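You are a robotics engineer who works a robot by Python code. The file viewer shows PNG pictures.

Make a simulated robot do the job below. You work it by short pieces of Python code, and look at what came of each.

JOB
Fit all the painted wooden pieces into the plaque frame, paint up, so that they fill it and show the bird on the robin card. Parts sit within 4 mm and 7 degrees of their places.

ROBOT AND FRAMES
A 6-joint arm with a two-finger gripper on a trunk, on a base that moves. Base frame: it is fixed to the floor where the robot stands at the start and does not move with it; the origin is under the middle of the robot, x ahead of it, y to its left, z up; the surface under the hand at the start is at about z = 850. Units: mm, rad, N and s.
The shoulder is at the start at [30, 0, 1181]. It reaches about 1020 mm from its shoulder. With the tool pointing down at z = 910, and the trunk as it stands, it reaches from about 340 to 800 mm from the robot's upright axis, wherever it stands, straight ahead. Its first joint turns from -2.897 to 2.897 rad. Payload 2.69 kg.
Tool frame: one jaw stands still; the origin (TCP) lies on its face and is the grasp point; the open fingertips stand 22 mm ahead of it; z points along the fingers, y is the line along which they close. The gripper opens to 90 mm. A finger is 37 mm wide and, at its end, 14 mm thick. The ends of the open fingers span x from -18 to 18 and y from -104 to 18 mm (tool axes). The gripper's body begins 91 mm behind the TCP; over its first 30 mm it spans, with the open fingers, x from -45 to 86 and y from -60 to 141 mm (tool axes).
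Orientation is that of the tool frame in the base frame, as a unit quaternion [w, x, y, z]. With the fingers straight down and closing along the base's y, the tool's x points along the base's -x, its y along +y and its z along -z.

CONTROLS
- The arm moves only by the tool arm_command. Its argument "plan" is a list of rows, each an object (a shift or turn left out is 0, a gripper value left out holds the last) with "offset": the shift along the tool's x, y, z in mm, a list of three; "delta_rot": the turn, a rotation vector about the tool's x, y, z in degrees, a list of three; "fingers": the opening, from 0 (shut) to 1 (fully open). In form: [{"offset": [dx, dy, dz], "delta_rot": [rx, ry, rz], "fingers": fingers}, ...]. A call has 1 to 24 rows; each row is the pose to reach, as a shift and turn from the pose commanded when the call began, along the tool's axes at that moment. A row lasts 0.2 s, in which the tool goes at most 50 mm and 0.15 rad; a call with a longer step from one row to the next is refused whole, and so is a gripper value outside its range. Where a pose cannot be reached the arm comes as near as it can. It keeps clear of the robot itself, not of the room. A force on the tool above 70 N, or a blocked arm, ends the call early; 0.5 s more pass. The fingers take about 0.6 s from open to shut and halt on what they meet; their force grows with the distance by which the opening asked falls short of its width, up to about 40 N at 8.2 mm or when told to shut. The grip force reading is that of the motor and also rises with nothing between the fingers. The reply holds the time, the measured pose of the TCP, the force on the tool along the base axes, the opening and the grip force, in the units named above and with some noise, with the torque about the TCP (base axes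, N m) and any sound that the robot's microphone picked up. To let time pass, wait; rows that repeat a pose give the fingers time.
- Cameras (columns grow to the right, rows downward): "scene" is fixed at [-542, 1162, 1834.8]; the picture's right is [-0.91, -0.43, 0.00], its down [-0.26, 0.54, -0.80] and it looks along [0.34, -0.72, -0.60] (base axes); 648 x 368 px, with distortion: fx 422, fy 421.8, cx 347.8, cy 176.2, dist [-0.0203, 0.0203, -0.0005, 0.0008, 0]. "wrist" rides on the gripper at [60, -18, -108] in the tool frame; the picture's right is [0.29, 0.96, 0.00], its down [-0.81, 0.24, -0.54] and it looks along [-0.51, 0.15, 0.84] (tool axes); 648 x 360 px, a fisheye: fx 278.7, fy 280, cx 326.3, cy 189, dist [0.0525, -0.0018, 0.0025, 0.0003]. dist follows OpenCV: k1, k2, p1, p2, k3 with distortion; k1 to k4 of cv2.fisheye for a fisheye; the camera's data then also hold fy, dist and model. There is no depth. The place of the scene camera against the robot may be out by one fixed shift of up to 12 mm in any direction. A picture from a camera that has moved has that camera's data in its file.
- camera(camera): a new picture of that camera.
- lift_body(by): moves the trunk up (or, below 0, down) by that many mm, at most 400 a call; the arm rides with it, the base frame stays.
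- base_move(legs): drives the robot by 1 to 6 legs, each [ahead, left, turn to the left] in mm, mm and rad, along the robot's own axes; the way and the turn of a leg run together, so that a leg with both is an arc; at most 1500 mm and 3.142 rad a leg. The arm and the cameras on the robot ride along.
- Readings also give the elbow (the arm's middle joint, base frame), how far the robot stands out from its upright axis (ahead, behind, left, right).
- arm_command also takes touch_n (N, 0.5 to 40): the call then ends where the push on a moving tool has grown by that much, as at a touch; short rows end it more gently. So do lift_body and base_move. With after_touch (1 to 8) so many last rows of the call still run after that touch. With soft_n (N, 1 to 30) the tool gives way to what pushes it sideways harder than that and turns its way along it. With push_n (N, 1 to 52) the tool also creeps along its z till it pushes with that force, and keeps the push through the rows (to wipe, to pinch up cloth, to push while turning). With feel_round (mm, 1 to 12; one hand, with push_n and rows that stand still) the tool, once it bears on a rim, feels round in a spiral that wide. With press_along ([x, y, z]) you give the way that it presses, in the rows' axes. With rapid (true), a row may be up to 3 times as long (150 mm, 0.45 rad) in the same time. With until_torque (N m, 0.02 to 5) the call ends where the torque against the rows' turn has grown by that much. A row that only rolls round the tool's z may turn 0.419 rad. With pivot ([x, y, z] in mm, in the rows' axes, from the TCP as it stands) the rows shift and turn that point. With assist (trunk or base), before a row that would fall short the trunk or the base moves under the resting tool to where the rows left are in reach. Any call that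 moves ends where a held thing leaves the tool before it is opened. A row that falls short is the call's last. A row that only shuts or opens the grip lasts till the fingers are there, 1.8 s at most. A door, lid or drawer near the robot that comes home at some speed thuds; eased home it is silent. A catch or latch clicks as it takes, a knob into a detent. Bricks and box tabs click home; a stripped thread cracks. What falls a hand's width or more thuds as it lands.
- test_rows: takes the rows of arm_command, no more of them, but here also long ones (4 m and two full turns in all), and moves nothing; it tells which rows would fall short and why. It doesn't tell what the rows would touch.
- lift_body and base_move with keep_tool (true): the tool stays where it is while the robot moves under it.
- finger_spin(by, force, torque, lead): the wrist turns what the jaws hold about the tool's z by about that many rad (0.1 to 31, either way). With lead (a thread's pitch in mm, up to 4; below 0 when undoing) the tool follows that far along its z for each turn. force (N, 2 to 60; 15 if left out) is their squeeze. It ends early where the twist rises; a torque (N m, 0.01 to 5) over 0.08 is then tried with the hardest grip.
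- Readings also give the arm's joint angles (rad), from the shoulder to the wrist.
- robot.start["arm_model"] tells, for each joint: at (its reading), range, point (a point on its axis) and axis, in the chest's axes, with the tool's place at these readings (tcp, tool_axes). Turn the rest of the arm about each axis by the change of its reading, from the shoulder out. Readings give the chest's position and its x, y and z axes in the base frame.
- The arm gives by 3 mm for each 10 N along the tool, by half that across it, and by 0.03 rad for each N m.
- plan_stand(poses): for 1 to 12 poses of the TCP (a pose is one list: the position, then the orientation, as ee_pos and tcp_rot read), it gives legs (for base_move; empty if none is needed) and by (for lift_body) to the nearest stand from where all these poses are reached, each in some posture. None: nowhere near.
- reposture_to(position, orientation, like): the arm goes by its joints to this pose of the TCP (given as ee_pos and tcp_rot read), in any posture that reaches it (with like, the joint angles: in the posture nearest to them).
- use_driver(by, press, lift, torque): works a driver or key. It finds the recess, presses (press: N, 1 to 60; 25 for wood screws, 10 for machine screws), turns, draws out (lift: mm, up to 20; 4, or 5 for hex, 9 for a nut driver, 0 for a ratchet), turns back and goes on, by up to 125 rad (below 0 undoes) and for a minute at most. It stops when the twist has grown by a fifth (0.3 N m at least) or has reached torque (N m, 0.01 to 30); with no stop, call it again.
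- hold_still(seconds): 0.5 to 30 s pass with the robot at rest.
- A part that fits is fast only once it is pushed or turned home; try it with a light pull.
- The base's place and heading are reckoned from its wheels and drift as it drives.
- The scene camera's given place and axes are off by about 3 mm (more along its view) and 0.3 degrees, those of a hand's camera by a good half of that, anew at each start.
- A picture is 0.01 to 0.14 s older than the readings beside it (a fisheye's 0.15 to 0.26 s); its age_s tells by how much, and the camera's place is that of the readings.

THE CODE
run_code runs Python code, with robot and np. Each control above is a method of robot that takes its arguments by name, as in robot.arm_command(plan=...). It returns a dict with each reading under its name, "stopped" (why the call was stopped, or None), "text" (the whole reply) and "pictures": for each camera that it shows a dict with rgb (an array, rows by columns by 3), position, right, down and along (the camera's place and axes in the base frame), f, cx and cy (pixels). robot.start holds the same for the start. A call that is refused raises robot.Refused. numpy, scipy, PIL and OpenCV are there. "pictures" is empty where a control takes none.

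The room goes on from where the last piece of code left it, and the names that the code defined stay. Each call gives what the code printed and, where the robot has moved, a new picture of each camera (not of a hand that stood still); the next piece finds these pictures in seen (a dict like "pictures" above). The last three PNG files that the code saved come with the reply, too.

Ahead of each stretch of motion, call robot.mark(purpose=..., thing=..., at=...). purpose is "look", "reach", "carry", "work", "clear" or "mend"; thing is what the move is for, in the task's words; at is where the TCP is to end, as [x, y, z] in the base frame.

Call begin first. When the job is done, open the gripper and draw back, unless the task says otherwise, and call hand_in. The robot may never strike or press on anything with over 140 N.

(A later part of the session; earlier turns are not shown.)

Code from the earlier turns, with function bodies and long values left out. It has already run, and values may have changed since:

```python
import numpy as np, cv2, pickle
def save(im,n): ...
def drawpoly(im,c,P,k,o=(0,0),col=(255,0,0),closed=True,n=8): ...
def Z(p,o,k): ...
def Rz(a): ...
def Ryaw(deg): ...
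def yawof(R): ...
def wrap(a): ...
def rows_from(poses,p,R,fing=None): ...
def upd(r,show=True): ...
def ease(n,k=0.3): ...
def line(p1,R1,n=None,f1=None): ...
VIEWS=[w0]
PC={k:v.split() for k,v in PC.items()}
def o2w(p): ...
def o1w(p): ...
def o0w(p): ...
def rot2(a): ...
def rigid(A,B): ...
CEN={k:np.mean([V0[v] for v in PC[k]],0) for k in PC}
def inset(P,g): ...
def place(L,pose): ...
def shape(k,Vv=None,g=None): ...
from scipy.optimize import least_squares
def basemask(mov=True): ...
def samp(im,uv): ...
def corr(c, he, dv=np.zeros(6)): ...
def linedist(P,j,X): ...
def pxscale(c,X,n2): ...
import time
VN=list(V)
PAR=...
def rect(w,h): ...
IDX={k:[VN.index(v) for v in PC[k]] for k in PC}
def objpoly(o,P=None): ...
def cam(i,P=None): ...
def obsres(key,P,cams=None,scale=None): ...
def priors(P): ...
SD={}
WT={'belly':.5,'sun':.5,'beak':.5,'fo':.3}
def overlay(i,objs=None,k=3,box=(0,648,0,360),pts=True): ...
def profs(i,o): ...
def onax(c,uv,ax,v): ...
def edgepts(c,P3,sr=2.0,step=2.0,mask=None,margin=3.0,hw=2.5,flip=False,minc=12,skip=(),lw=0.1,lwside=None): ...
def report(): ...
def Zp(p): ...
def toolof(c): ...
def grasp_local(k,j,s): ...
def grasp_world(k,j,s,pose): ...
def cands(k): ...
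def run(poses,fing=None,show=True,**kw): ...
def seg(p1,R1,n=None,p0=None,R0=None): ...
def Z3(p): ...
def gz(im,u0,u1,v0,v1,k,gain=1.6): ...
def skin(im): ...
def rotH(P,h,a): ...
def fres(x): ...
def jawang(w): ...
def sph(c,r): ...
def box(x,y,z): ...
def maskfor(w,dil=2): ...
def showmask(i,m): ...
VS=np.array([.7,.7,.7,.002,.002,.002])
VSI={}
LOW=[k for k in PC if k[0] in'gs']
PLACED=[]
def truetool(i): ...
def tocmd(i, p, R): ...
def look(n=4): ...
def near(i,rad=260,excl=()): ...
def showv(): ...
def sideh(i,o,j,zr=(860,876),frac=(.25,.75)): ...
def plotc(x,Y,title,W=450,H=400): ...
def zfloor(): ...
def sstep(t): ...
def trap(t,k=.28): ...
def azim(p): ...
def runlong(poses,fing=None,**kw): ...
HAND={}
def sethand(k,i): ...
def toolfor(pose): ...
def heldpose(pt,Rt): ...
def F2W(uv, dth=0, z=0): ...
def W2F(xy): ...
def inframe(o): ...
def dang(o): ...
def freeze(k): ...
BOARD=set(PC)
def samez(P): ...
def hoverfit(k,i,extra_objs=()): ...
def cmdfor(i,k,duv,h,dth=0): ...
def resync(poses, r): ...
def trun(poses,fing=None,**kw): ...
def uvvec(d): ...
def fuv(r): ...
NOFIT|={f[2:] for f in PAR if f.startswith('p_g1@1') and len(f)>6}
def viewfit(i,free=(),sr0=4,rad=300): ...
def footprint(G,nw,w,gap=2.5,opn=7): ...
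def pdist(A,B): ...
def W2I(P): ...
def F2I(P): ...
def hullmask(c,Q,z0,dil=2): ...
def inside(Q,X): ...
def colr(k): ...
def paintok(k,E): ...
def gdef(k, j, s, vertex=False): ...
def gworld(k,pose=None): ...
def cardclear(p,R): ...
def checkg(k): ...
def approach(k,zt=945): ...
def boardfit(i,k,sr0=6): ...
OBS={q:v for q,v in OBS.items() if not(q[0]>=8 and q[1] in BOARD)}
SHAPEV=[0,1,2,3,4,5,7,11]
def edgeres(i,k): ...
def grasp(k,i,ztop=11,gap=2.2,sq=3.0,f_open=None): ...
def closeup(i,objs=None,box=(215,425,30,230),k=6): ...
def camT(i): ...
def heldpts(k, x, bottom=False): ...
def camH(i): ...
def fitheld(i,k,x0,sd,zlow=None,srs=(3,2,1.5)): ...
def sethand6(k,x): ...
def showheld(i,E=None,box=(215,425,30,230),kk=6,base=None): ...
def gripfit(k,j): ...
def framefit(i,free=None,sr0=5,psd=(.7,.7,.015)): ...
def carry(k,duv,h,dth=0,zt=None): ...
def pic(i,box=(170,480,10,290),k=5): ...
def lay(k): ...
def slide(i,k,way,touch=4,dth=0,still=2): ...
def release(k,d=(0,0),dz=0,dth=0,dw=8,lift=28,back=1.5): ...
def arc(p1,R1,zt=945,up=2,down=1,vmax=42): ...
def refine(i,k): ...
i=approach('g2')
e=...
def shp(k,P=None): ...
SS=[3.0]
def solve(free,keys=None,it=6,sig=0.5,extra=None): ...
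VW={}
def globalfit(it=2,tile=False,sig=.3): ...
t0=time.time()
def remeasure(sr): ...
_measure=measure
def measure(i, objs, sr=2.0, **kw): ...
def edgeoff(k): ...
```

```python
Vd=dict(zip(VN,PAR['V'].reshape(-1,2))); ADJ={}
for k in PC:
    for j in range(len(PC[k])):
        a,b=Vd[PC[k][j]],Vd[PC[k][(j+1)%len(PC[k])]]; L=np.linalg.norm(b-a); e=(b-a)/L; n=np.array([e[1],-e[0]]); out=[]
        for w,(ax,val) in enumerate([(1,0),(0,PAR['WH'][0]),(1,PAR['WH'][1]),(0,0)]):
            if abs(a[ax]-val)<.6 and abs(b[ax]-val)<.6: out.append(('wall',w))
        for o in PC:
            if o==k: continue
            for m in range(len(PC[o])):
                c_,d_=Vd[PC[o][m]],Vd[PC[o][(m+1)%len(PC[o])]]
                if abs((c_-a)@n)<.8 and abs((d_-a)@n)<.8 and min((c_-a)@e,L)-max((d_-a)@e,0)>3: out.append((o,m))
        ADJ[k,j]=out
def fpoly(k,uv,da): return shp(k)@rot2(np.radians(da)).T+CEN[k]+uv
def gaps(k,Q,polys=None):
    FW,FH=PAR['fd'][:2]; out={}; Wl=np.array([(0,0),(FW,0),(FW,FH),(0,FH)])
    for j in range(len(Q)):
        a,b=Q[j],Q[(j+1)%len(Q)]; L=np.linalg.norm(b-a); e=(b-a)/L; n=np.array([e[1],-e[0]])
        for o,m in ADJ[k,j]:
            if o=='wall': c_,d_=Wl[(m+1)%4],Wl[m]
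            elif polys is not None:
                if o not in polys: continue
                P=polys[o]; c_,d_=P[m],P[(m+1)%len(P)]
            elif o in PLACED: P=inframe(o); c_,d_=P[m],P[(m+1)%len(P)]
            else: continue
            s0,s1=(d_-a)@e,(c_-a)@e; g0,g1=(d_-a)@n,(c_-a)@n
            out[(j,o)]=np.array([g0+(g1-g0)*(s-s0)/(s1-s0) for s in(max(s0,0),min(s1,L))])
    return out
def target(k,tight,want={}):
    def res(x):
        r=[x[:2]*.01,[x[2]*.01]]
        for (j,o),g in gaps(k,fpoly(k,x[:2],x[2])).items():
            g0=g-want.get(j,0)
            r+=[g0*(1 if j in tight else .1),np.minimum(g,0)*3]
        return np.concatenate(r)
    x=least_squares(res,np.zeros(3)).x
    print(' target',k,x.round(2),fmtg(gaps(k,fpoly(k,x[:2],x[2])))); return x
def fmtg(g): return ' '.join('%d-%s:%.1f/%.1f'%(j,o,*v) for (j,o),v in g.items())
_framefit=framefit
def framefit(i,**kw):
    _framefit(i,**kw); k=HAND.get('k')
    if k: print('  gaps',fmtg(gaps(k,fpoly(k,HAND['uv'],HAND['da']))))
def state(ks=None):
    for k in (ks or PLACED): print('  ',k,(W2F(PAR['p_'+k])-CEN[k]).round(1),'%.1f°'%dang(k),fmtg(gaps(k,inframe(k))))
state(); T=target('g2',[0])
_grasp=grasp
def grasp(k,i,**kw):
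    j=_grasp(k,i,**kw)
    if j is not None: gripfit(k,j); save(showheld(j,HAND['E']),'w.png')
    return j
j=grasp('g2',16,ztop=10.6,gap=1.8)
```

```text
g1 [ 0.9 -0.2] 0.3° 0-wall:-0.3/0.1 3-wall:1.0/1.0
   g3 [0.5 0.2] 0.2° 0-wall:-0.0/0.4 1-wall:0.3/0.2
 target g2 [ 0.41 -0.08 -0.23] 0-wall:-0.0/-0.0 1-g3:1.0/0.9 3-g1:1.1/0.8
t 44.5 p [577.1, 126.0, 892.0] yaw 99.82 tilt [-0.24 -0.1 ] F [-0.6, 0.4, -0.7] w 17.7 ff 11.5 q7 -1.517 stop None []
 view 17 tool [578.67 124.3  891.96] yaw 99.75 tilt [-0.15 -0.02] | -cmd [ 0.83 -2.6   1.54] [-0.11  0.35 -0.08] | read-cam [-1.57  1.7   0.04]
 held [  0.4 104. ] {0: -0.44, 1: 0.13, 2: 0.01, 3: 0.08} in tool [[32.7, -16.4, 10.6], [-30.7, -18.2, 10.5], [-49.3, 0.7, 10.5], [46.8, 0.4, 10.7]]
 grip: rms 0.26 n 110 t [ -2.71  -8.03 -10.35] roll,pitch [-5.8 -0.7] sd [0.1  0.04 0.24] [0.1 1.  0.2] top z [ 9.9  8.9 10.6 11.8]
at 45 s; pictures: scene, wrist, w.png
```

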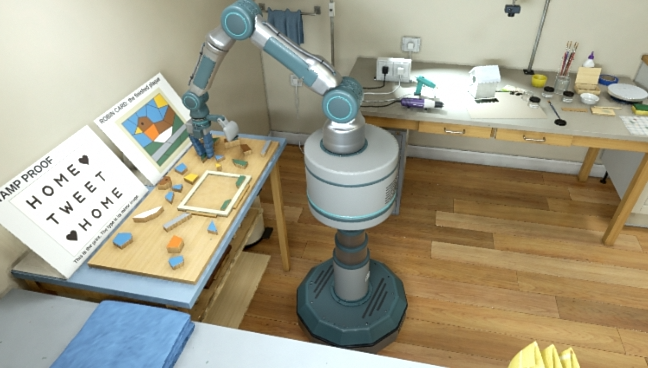

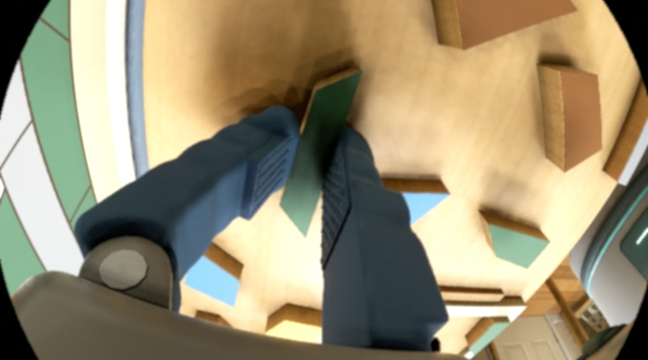

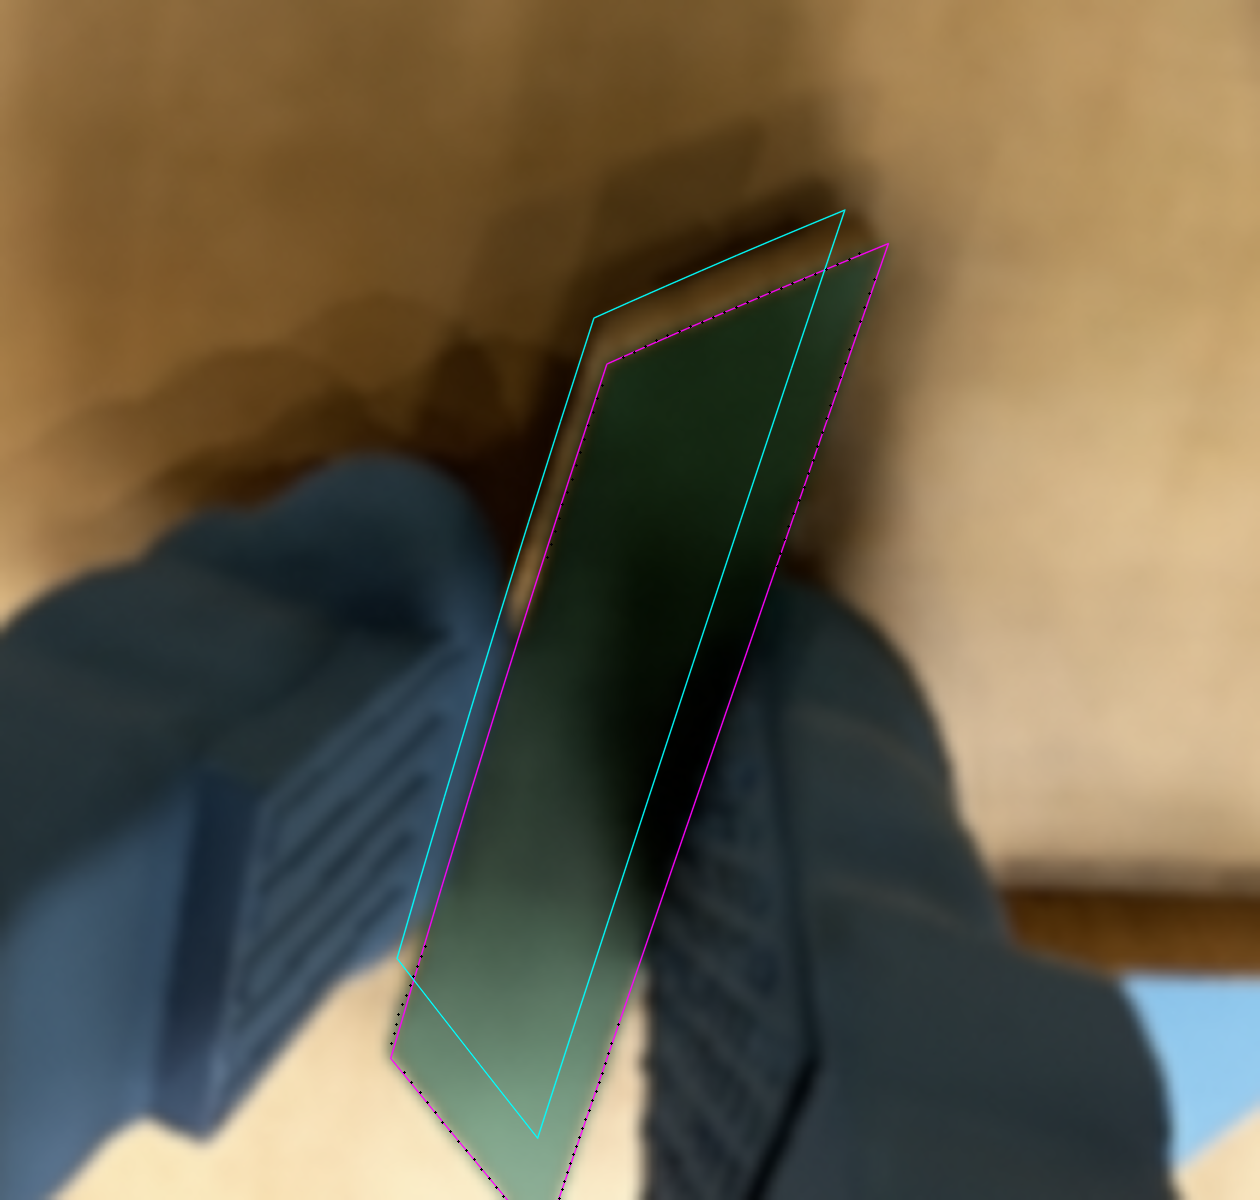

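```python
i=carry('g2',T[:2]+[0,3.5],20,T[2]); pic(i); T=target('g2',[0])
```

```text
t 49.5 p [342.2, 292.2, 921.6] yaw -73.90 tilt [-0.3  -0.21] F [0.6, -0.1, 0.2] w 17.7 ff 11.4 q7 2.042 stop None []
 view 18 tool [343.2  295.09 919.81] yaw -73.89 tilt [-0.17 -0.11] | -cmd [-0.91  0.33  1.52] [-0.11  0.17  0.21] | read-cam [-1.   -2.89  1.79]
 frame fit [  0.16 400.  ] dv [ 0.2 -0.  -0.2] [ 0.07 -0.1  -0.08]
  g1 [ 1.2 -0.1] -0.1°(85); g3 [0.1 0.1] 0.0°(52)
  held g2 rms 0.16 n 91 slip [-0.04 -0.01 -0.04] roll,pitch [-6.3 -1.2] | underside uv [0.02 2.76] ang -0.08 above floor 20.8
  gaps 0-wall:2.8/2.9 1-g3:3.0/3.0 3-g1:2.4/2.2
 target g2 [ 0.41 -0.08 -0.23] 0-wall:-0.0/-0.0 1-g3:0.8/0.7 3-g1:0.8/0.6
at 50 s; pictures: scene, wrist, w.png
```

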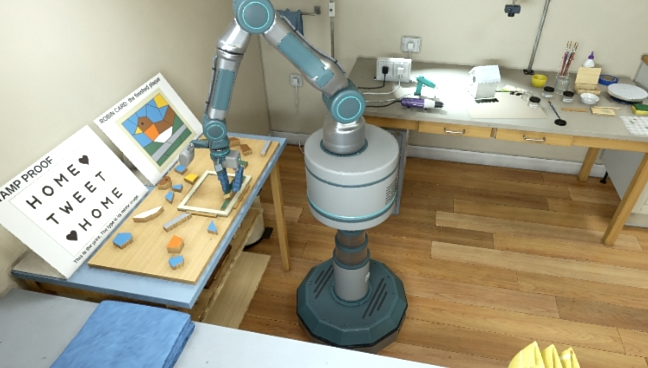

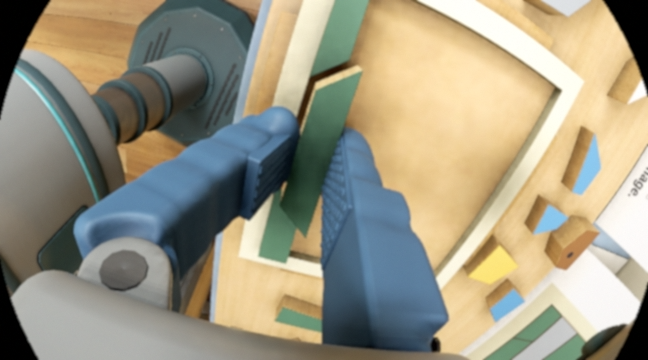

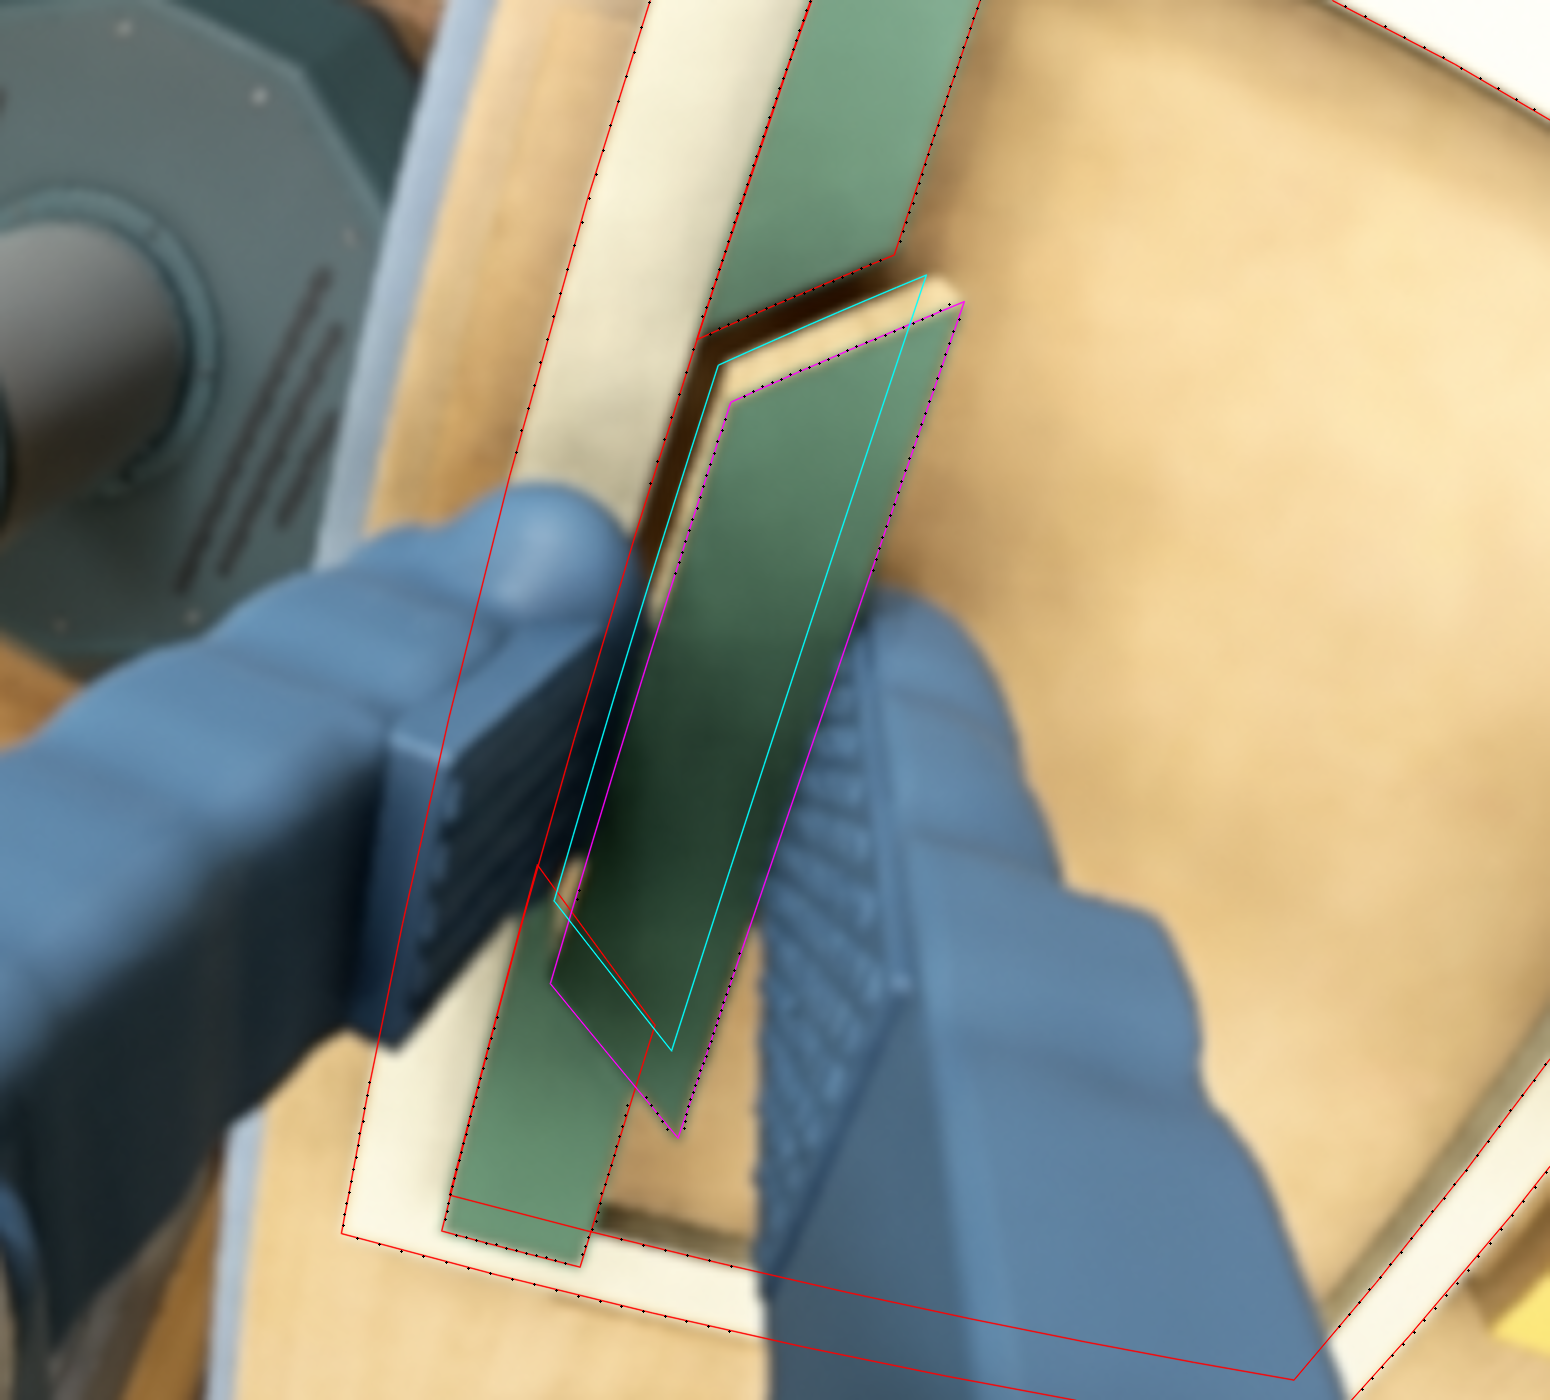

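```python
def wayto(T,off,h0,h1,end=0.0):
    off=np.array(off,float); n=np.linalg.norm(off); e=off/n
    hs=[h0-(h0-h1)*a for a in(.2,.5,.75,.88)]
    return [(T[:2]+off,h,T[2]) for h in hs]+[(T[:2]+e*(end+(n-end)*a),h1+b,T[2]) for a,b in((.7,.9),(.4,.3),(.15,0),(0,0))]
i=slide(i,'g2',wayto(T,(0,3),20,1.8,0),still=1); pic(i)
```

```text
t 51.6 p [341.0, 292.6, 900.0] yaw -74.47 tilt [0.16 0.02] F [0.1, 0.3, 0.4] w 17.7 ff 11.3 q7 2.063 stop None []
  F uvz [-0.27  0.17  0.4 ] T [0.01, 0.0, -0.01]
 view 19 tool [340.93 294.83 899.96] yaw -74.44 tilt [0.21 0.18] | -cmd [-0.51  1.17  0.68] [ 0.13 -0.14 -0.19] | read-cam [ 0.07 -2.23  0.04]
 frame fit [  0.18 435.  ] dv [-0.2  0.1 -0.5] [ 0.01 -0.12  0.02]
  g1 [ 1.  -0.1] -0.1°(77); g3 [0.3 0. ] -0.1°(73)
  held g2 rms 0.14 n 111 slip [-0.12  0.05 -0.13] roll,pitch [-4.4 -0.6] | underside uv [-0.8   0.93] ang -0.39 above floor 1.3
  gaps 0-wall:1.1/0.9 1-g3:2.4/2.3 3-g1:0.9/0.6
at 52 s; pictures: scene, wrist, w.png
```

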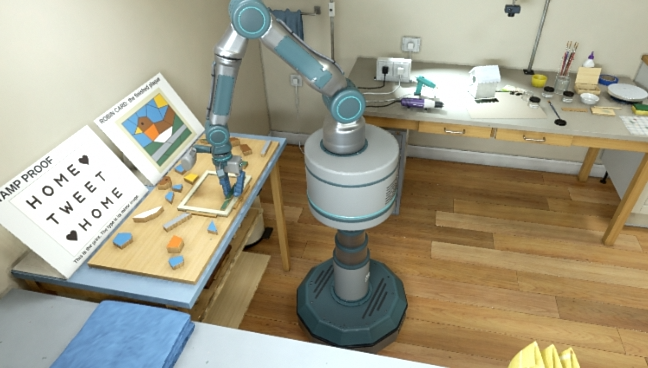

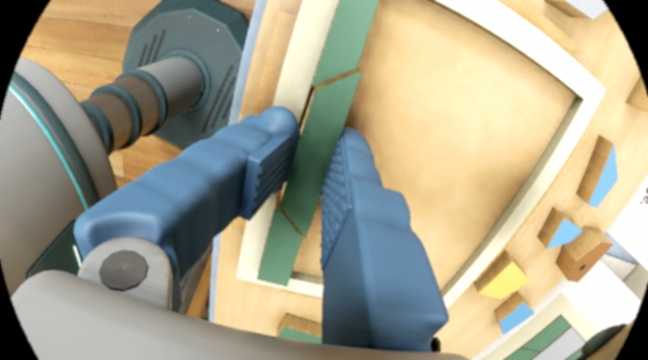

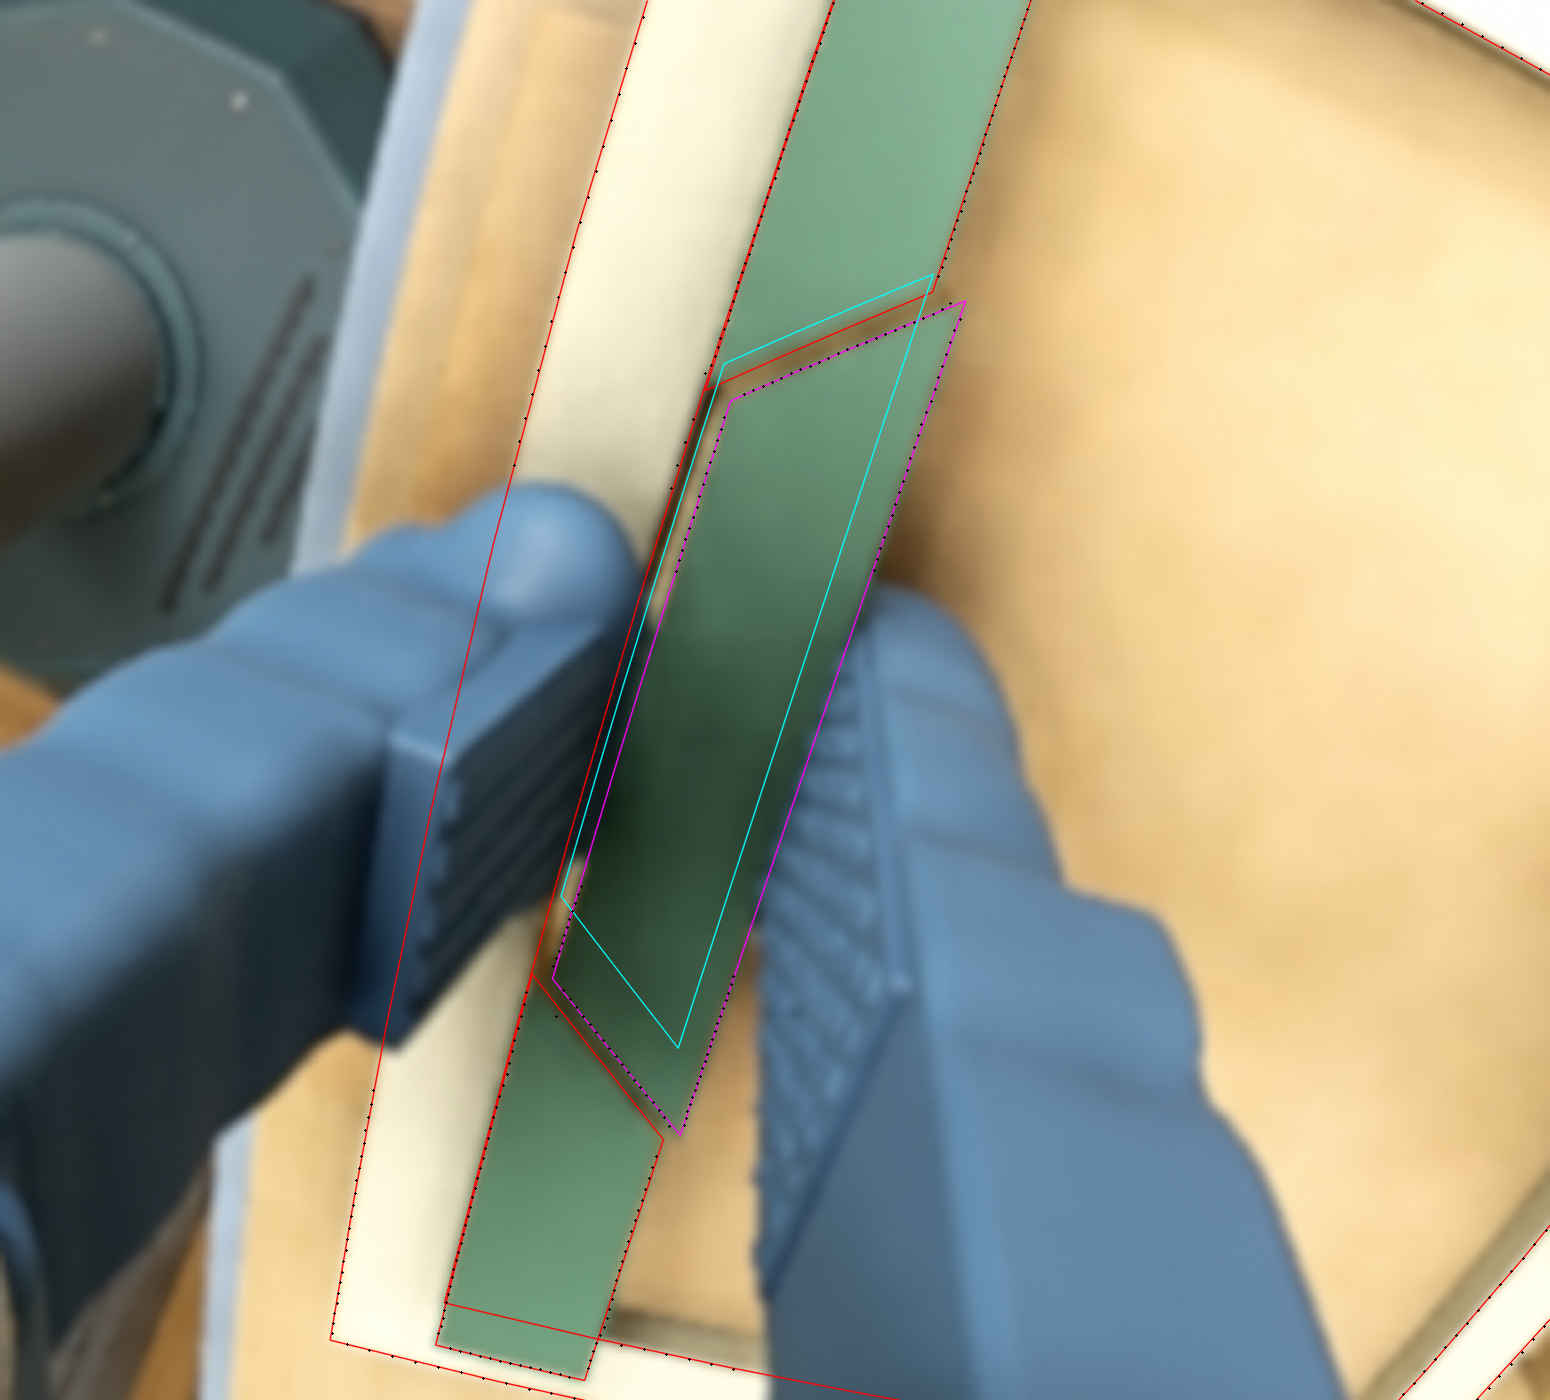

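```python
i=release('g2',(1.0,-1.3),dz=-0.4,dth=0.15); pic(i); state()
```

```text
t 52.0 p [340.1, 290.6, 900.2] yaw -74.47 tilt [0.16 0.02] F [0.0, 0.4, 0.4] w 17.7 ff 11.1 q7 2.063 stop None []
  F uvz [-0.39  0.1   0.4 ]
t 53.9 p [340.6, 291.5, 928.5] yaw -74.15 tilt [0.07 0.09] F [0.2, 0.2, -0.5] w 25.7 ff 0.1 q7 2.054 stop None []
 view 20 tool [340.77 294.3  928.47] yaw -74.13 tilt [0.14 0.02] | -cmd [-1.1   1.52  1.59] [-0.02 -0.07 -0.03] | read-cam [-0.17 -2.8   0.03]
 frame fit [  0.18 508.  ] dv [-0.5 -0.8  0. ] [ 0.11 -0.13 -0.  ]
  g1 [ 0.9 -0.1] 0.0°(66); g3 [0.2 0.1] -0.1°(69); g2 [0.4 0.2] 0.2°(122)
 frame fit [  0.18 508.  ] dv [-0.5 -0.8  0. ] [ 0.11 -0.12 -0.  ]
  g1 [ 0.8 -0. ] 0.0°(66); g3 [0.2 0.1] -0.1°(69); g2 [0.6 0.2] 0.2°(122)
   g1 [ 0.8 -0. ] 0.0° 0-wall:-0.0/0.1 1-g2:1.1/1.2 3-wall:1.0/0.9
   g3 [0.2 0.1] -0.1° 0-wall:0.0/0.2 1-wall:0.6/0.4 3-g2:1.1/1.0
   g2 [0.6 0.2] 0.2° 0-wall:0.1/0.6 1-g3:1.0/1.1 3-g1:1.2/1.1
at 54 s; pictures: scene, wrist, w.png
```

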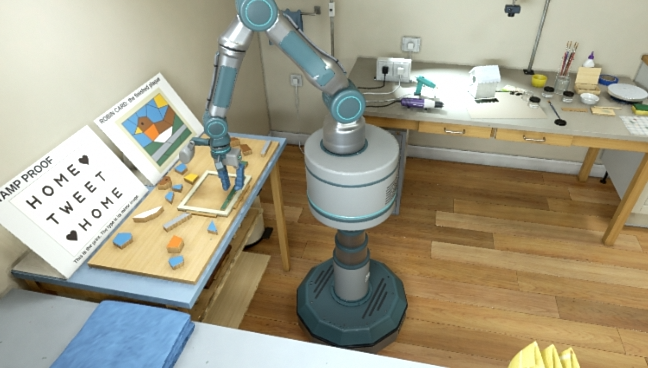

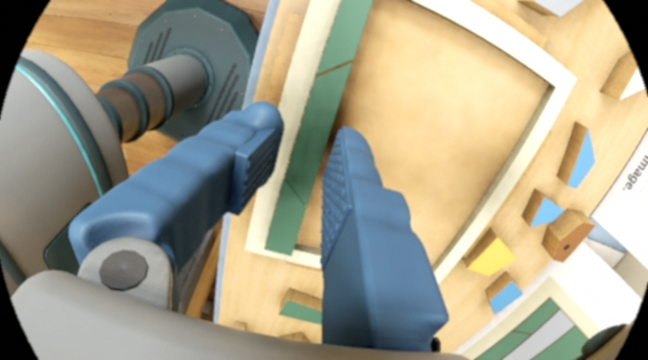

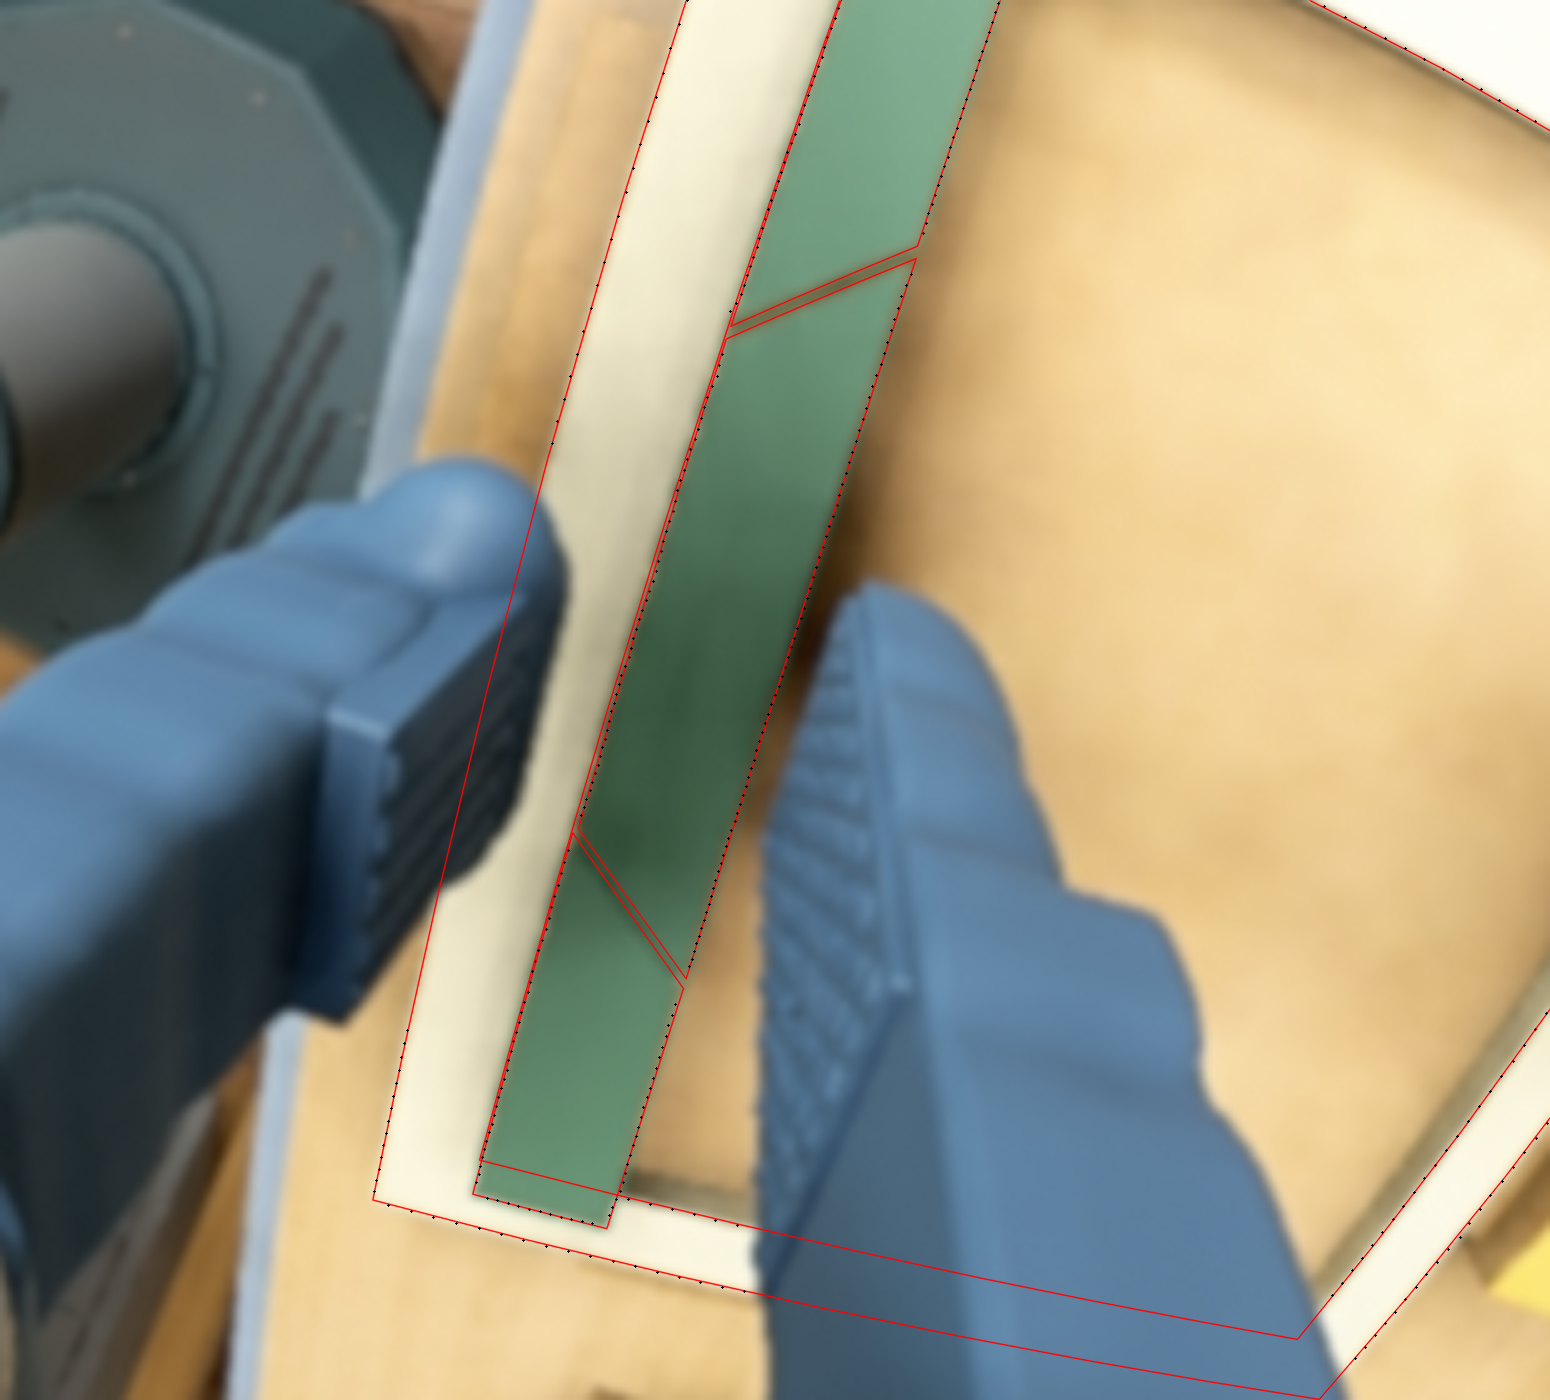

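```python
def refine(i,k):
    SHAPEV.append(i); VSI['v%d'%i]=np.array([1.2,1.2,1.2,.003,.003,.003]); VW[i]=1
    measure(i,[k],5); globalfit(2,sig=.7); measure(i,[o for a,o in OBS if a==i],2); e=globalfit(1)
    print(' global',np.round(e,2),'fd',PAR['fd'],k,edgeres(i,k),'top %.1f'%(PAR['p_'+k][3]-PAR['fr'][3]+13.9),'edge off',edgeoff(k).round(1).tolist())
i=approach('br1'); refine(i,'br1'); save(overlay(i),'w.png')
```

```text
t 56.0 p [425.8, 477.1, 921.0] yaw -106.83 tilt [-0.07  0.09] F [-0.2, 0.5, 0.6] w 31.5 ff 0.1 q7 2.742 stop None []
 view 21 tool [426.95 480.88 920.63] yaw -106.74 tilt [0.   0.07] | -cmd [0.34 1.88 2.4 ] [ 0.07 -0.   -0.04] | read-cam [-1.15 -3.78  0.37]
 fit [   0.27 3269.  ] br1 pts 130 edge res mm {0: -0.01, 1: 0.21, 2: -0.01, 3: -0.05} moved [ 0.01 -0.06 -0.03] dv [-1.7 -1.1 -0.4]
 in tool [[42.9, -25.2, 37.9], [-51.9, -21.4, 37.8], [-36.4, -2.4, 37.9], [42.8, -2.3, 37.9]]
 global [   0.21 5908.  ] fd [189.85 152.08 220.58 182.89] br1 {0: -0.01, 1: 0.2, 2: -0.06, 3: -0.03} top 18.0 edge off [[0.0, -0.1], [0.1, 0.0], [-0.1, 0.1], [0.0, 0.1]]
at 56 s; pictures: scene, wrist, w.png
```

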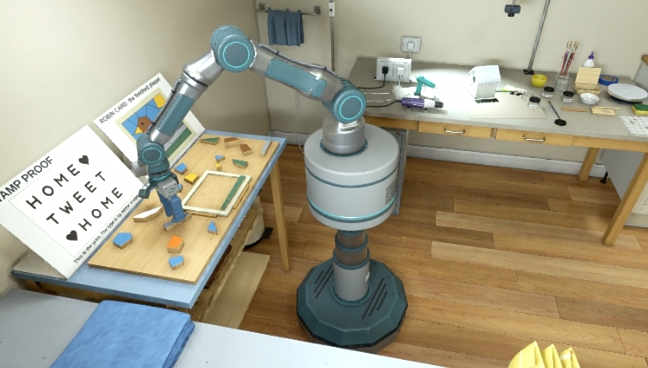

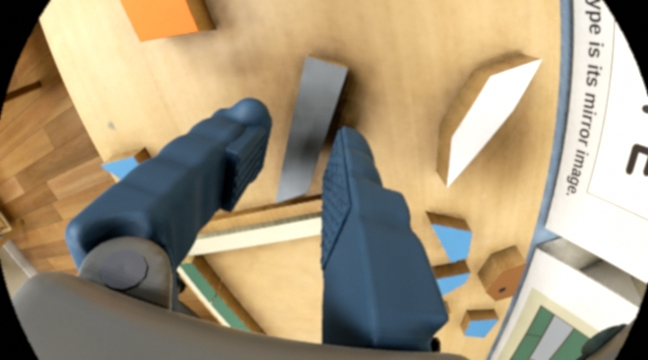

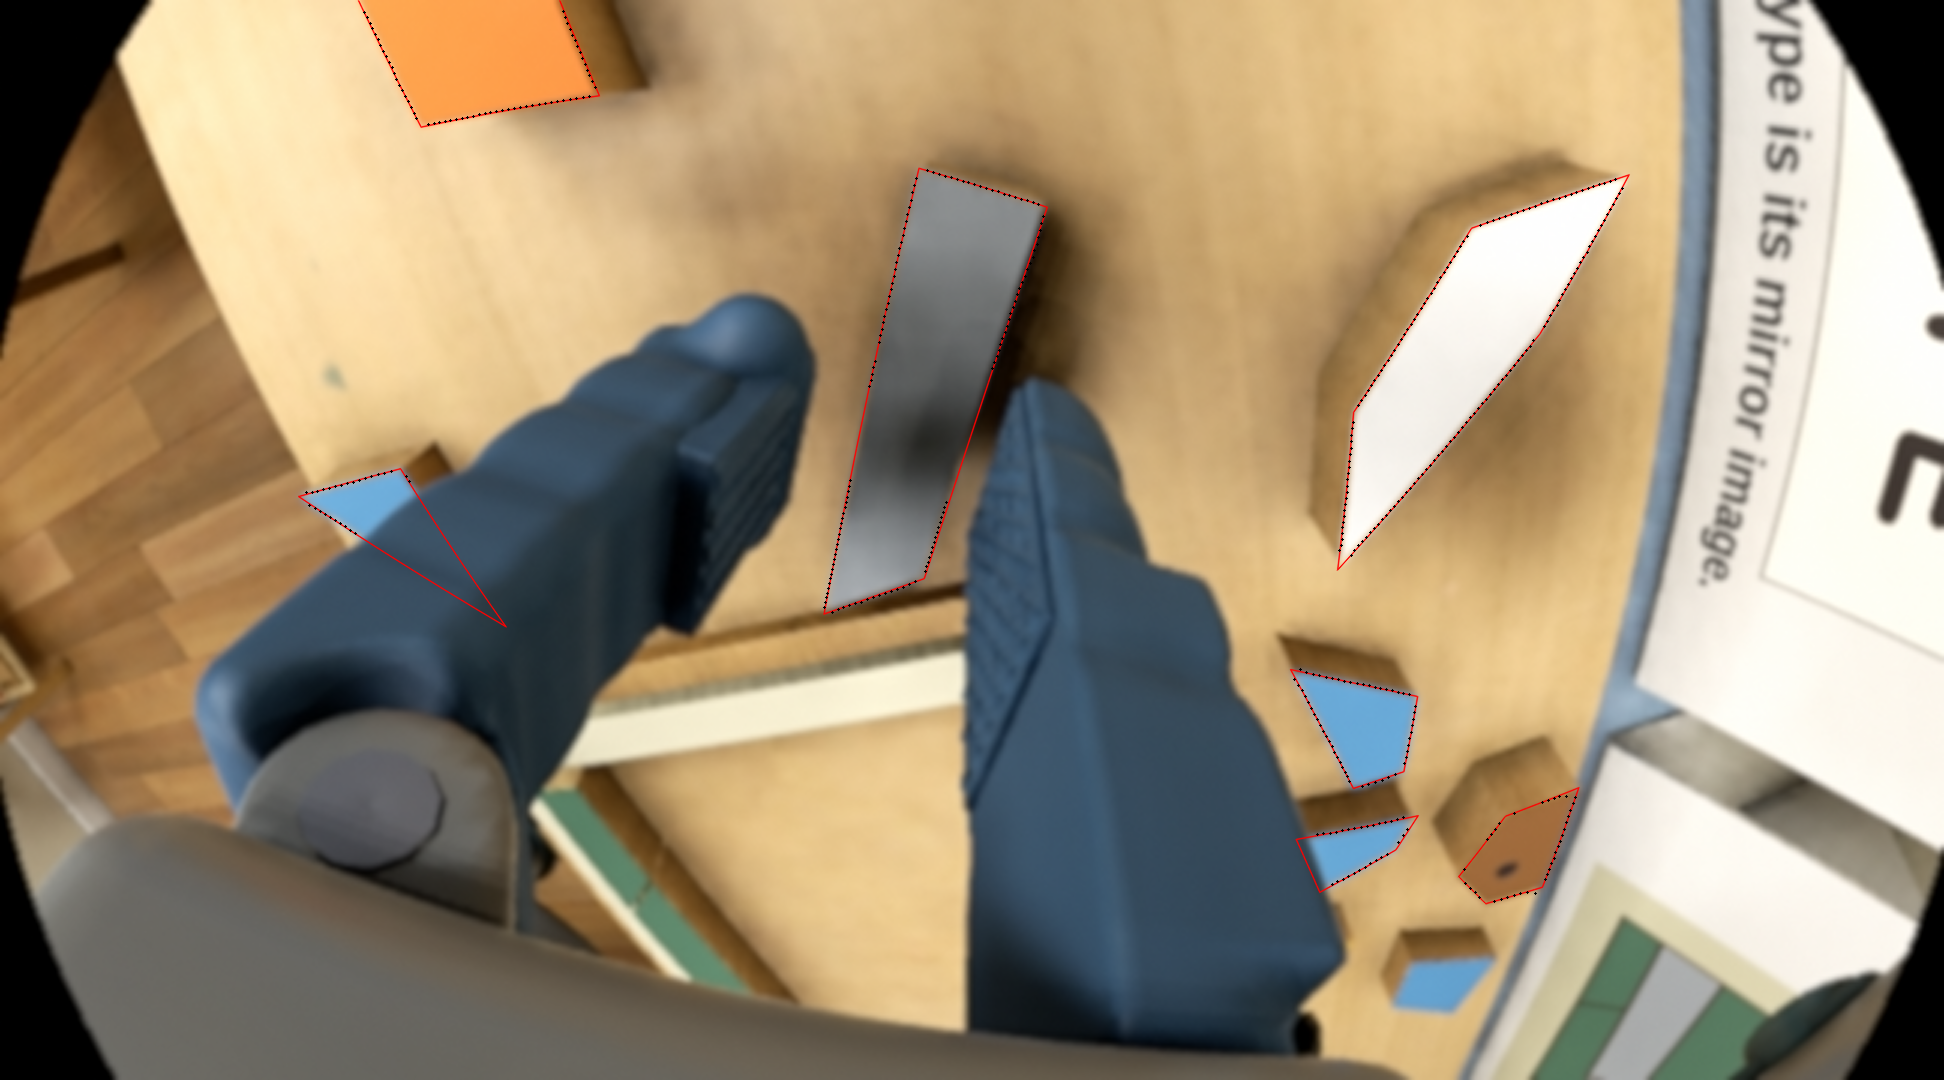

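```python
_paintok=paintok
def paintok(k,E):
    if k.split('@')[0] in('br1','br2'):
        r,g,b=E[:,4:7].T; return (np.abs(r-b)<.13*g+6)&(g>45)&(g<r+14)
    return _paintok(k,E)
j=grasp('br1',21,ztop=13,gap=1.8)
```

```text
t 58.4 p [424.0, 477.8, 893.6] yaw -106.99 tilt [-0.12 -0.23] F [0.9, -0.5, 0.2] w 20.0 ff 6.2 q7 2.749 stop None []
 view 22 tool [426.34 479.49 894.74] yaw -107.15 tilt [-0.09 -0.03] | -cmd [0.6  1.21 1.23] [-0.07 -0.   -0.19] | read-cam [-2.34 -1.69 -1.14]
 held [  0.5 123. ] {0: -0.06, 1: 0.6, 2: -0.29, 3: 0.01} in tool [[43.4, -21.0, 11.1], [-51.5, -18.4, 11.2], [-36.4, 0.6, 11.2], [43.0, 1.9, 11.1]]
 grip: rms 0.41 n 126 t [ -0.85  -9.91 -10.32] roll,pitch [-6.6  0. ] sd [0.07 0.03 0.28] [0.1 1.1 0.3] top z [ 9.1  9.3 11.5 11.7]
at 58 s; pictures: scene, wrist, w.png
```

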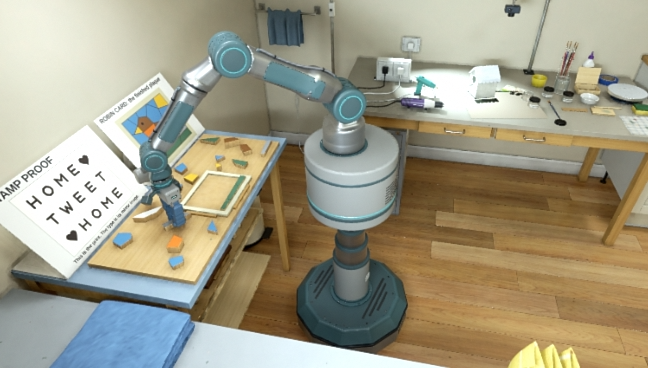

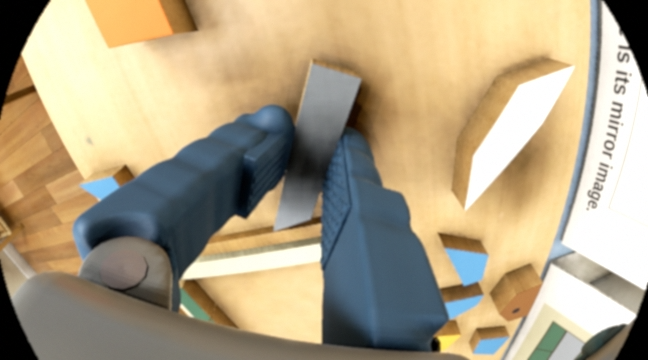

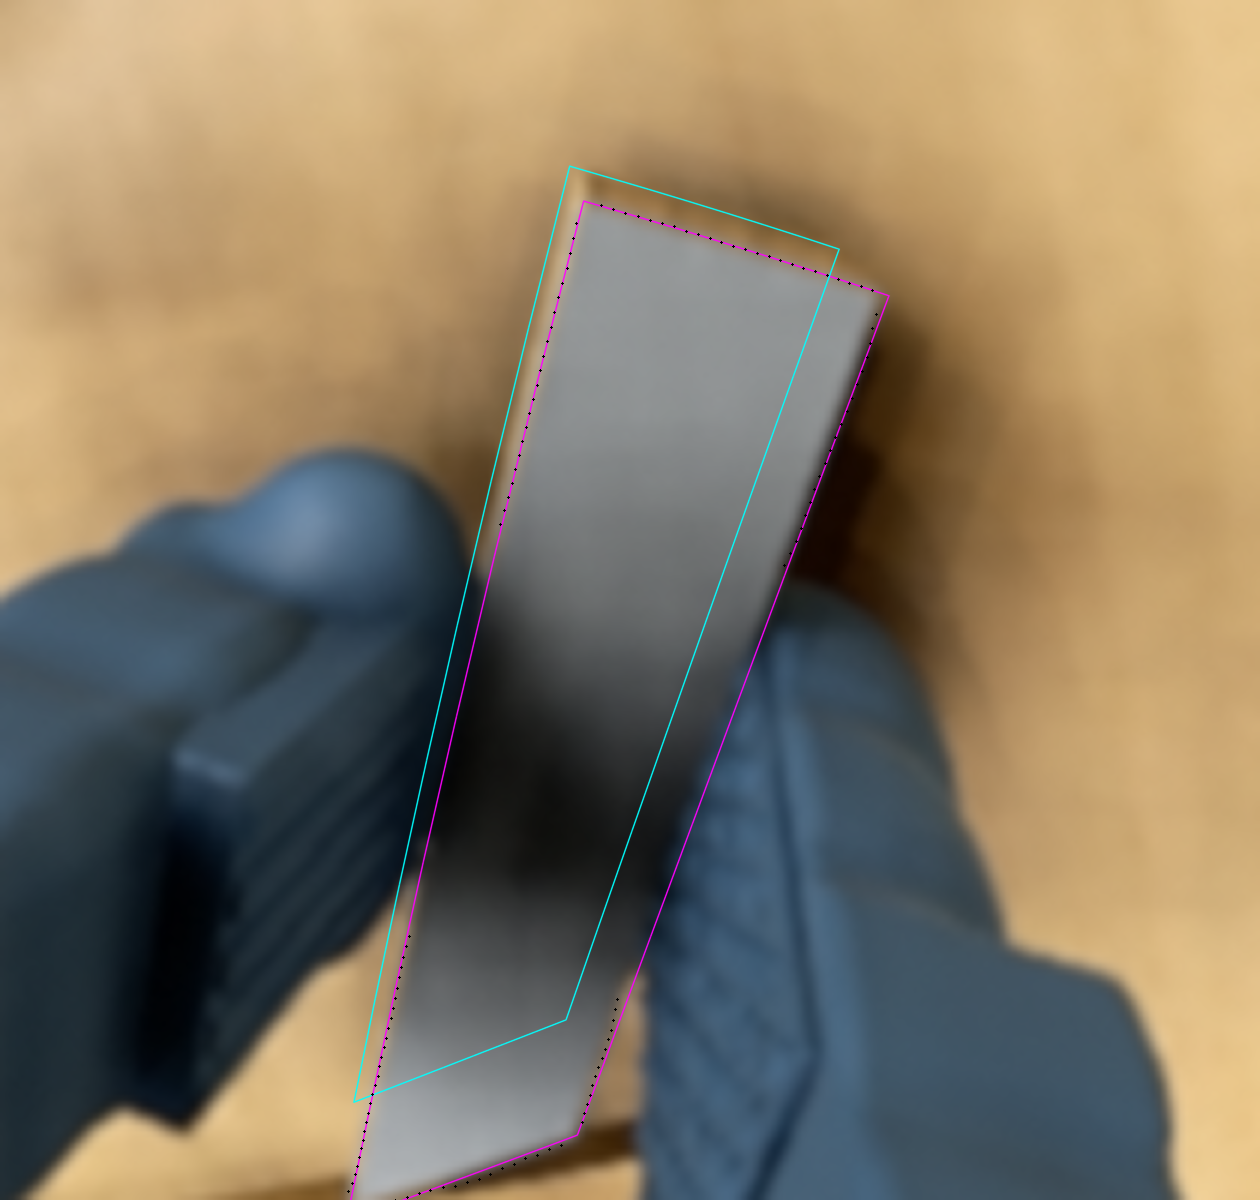

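```python
def LW(b): return .7 if b in('br1','br2') else .35 if b in('wing','tail','head','belly') else .15
_edgepts=edgepts; CUR={}
def edgepts(c,P3,**kw):
    if CUR.get('k') and 'lwside' not in kw or CUR.get('k') and kw.get('lwside') is None: kw['lw']=LW(CUR['k'])
    return _edgepts(c,P3,**kw)
_measure2=measure
def measure(i,objs,sr=2.0,**kw):
    for o in objs:
        CUR['k']=None if o in('fi','fo') else o.split('@')[0]; _measure2(i,[o],sr,**kw)
    CUR['k']=None
_fitheld=fitheld
def fitheld(i,k,*a,**kw):
    CUR['k']=k; r=_fitheld(i,k,*a,**kw); CUR['k']=None; return r
gripfit('br1',22); save(showheld(22,HAND['E'],(215,425,40,250)),'w.png')
# the same for the hover view's outline
nm=[o for a,o in OBS if a==21 and o.startswith('br1')][0]; print(nm,edgeres(21,nm))
CUR['k']='br1'; E=edgepts(cam(21),objpoly(nm),sr=2,mask=VIEWS[21]['mask']); CUR['k']=None; OBS[(21,nm)]=E[paintok('br1',E)]; print(edgeres(21,nm))
```

```text
grip: rms 0.37 n 125 t [ -0.81 -10.22 -10.91] roll,pitch [-2.9  0. ] sd [0.08 0.04 0.31] [0.1 1.2 0.3] top z [10.3 10.5 11.5 11.5]
br1@11 {0: -0.01, 1: 0.2, 2: -0.06, 3: -0.03}
{0: -0.05, 1: 0.06, 2: -0.37, 3: 0.03}
at 58 s; pictures: w.png
```

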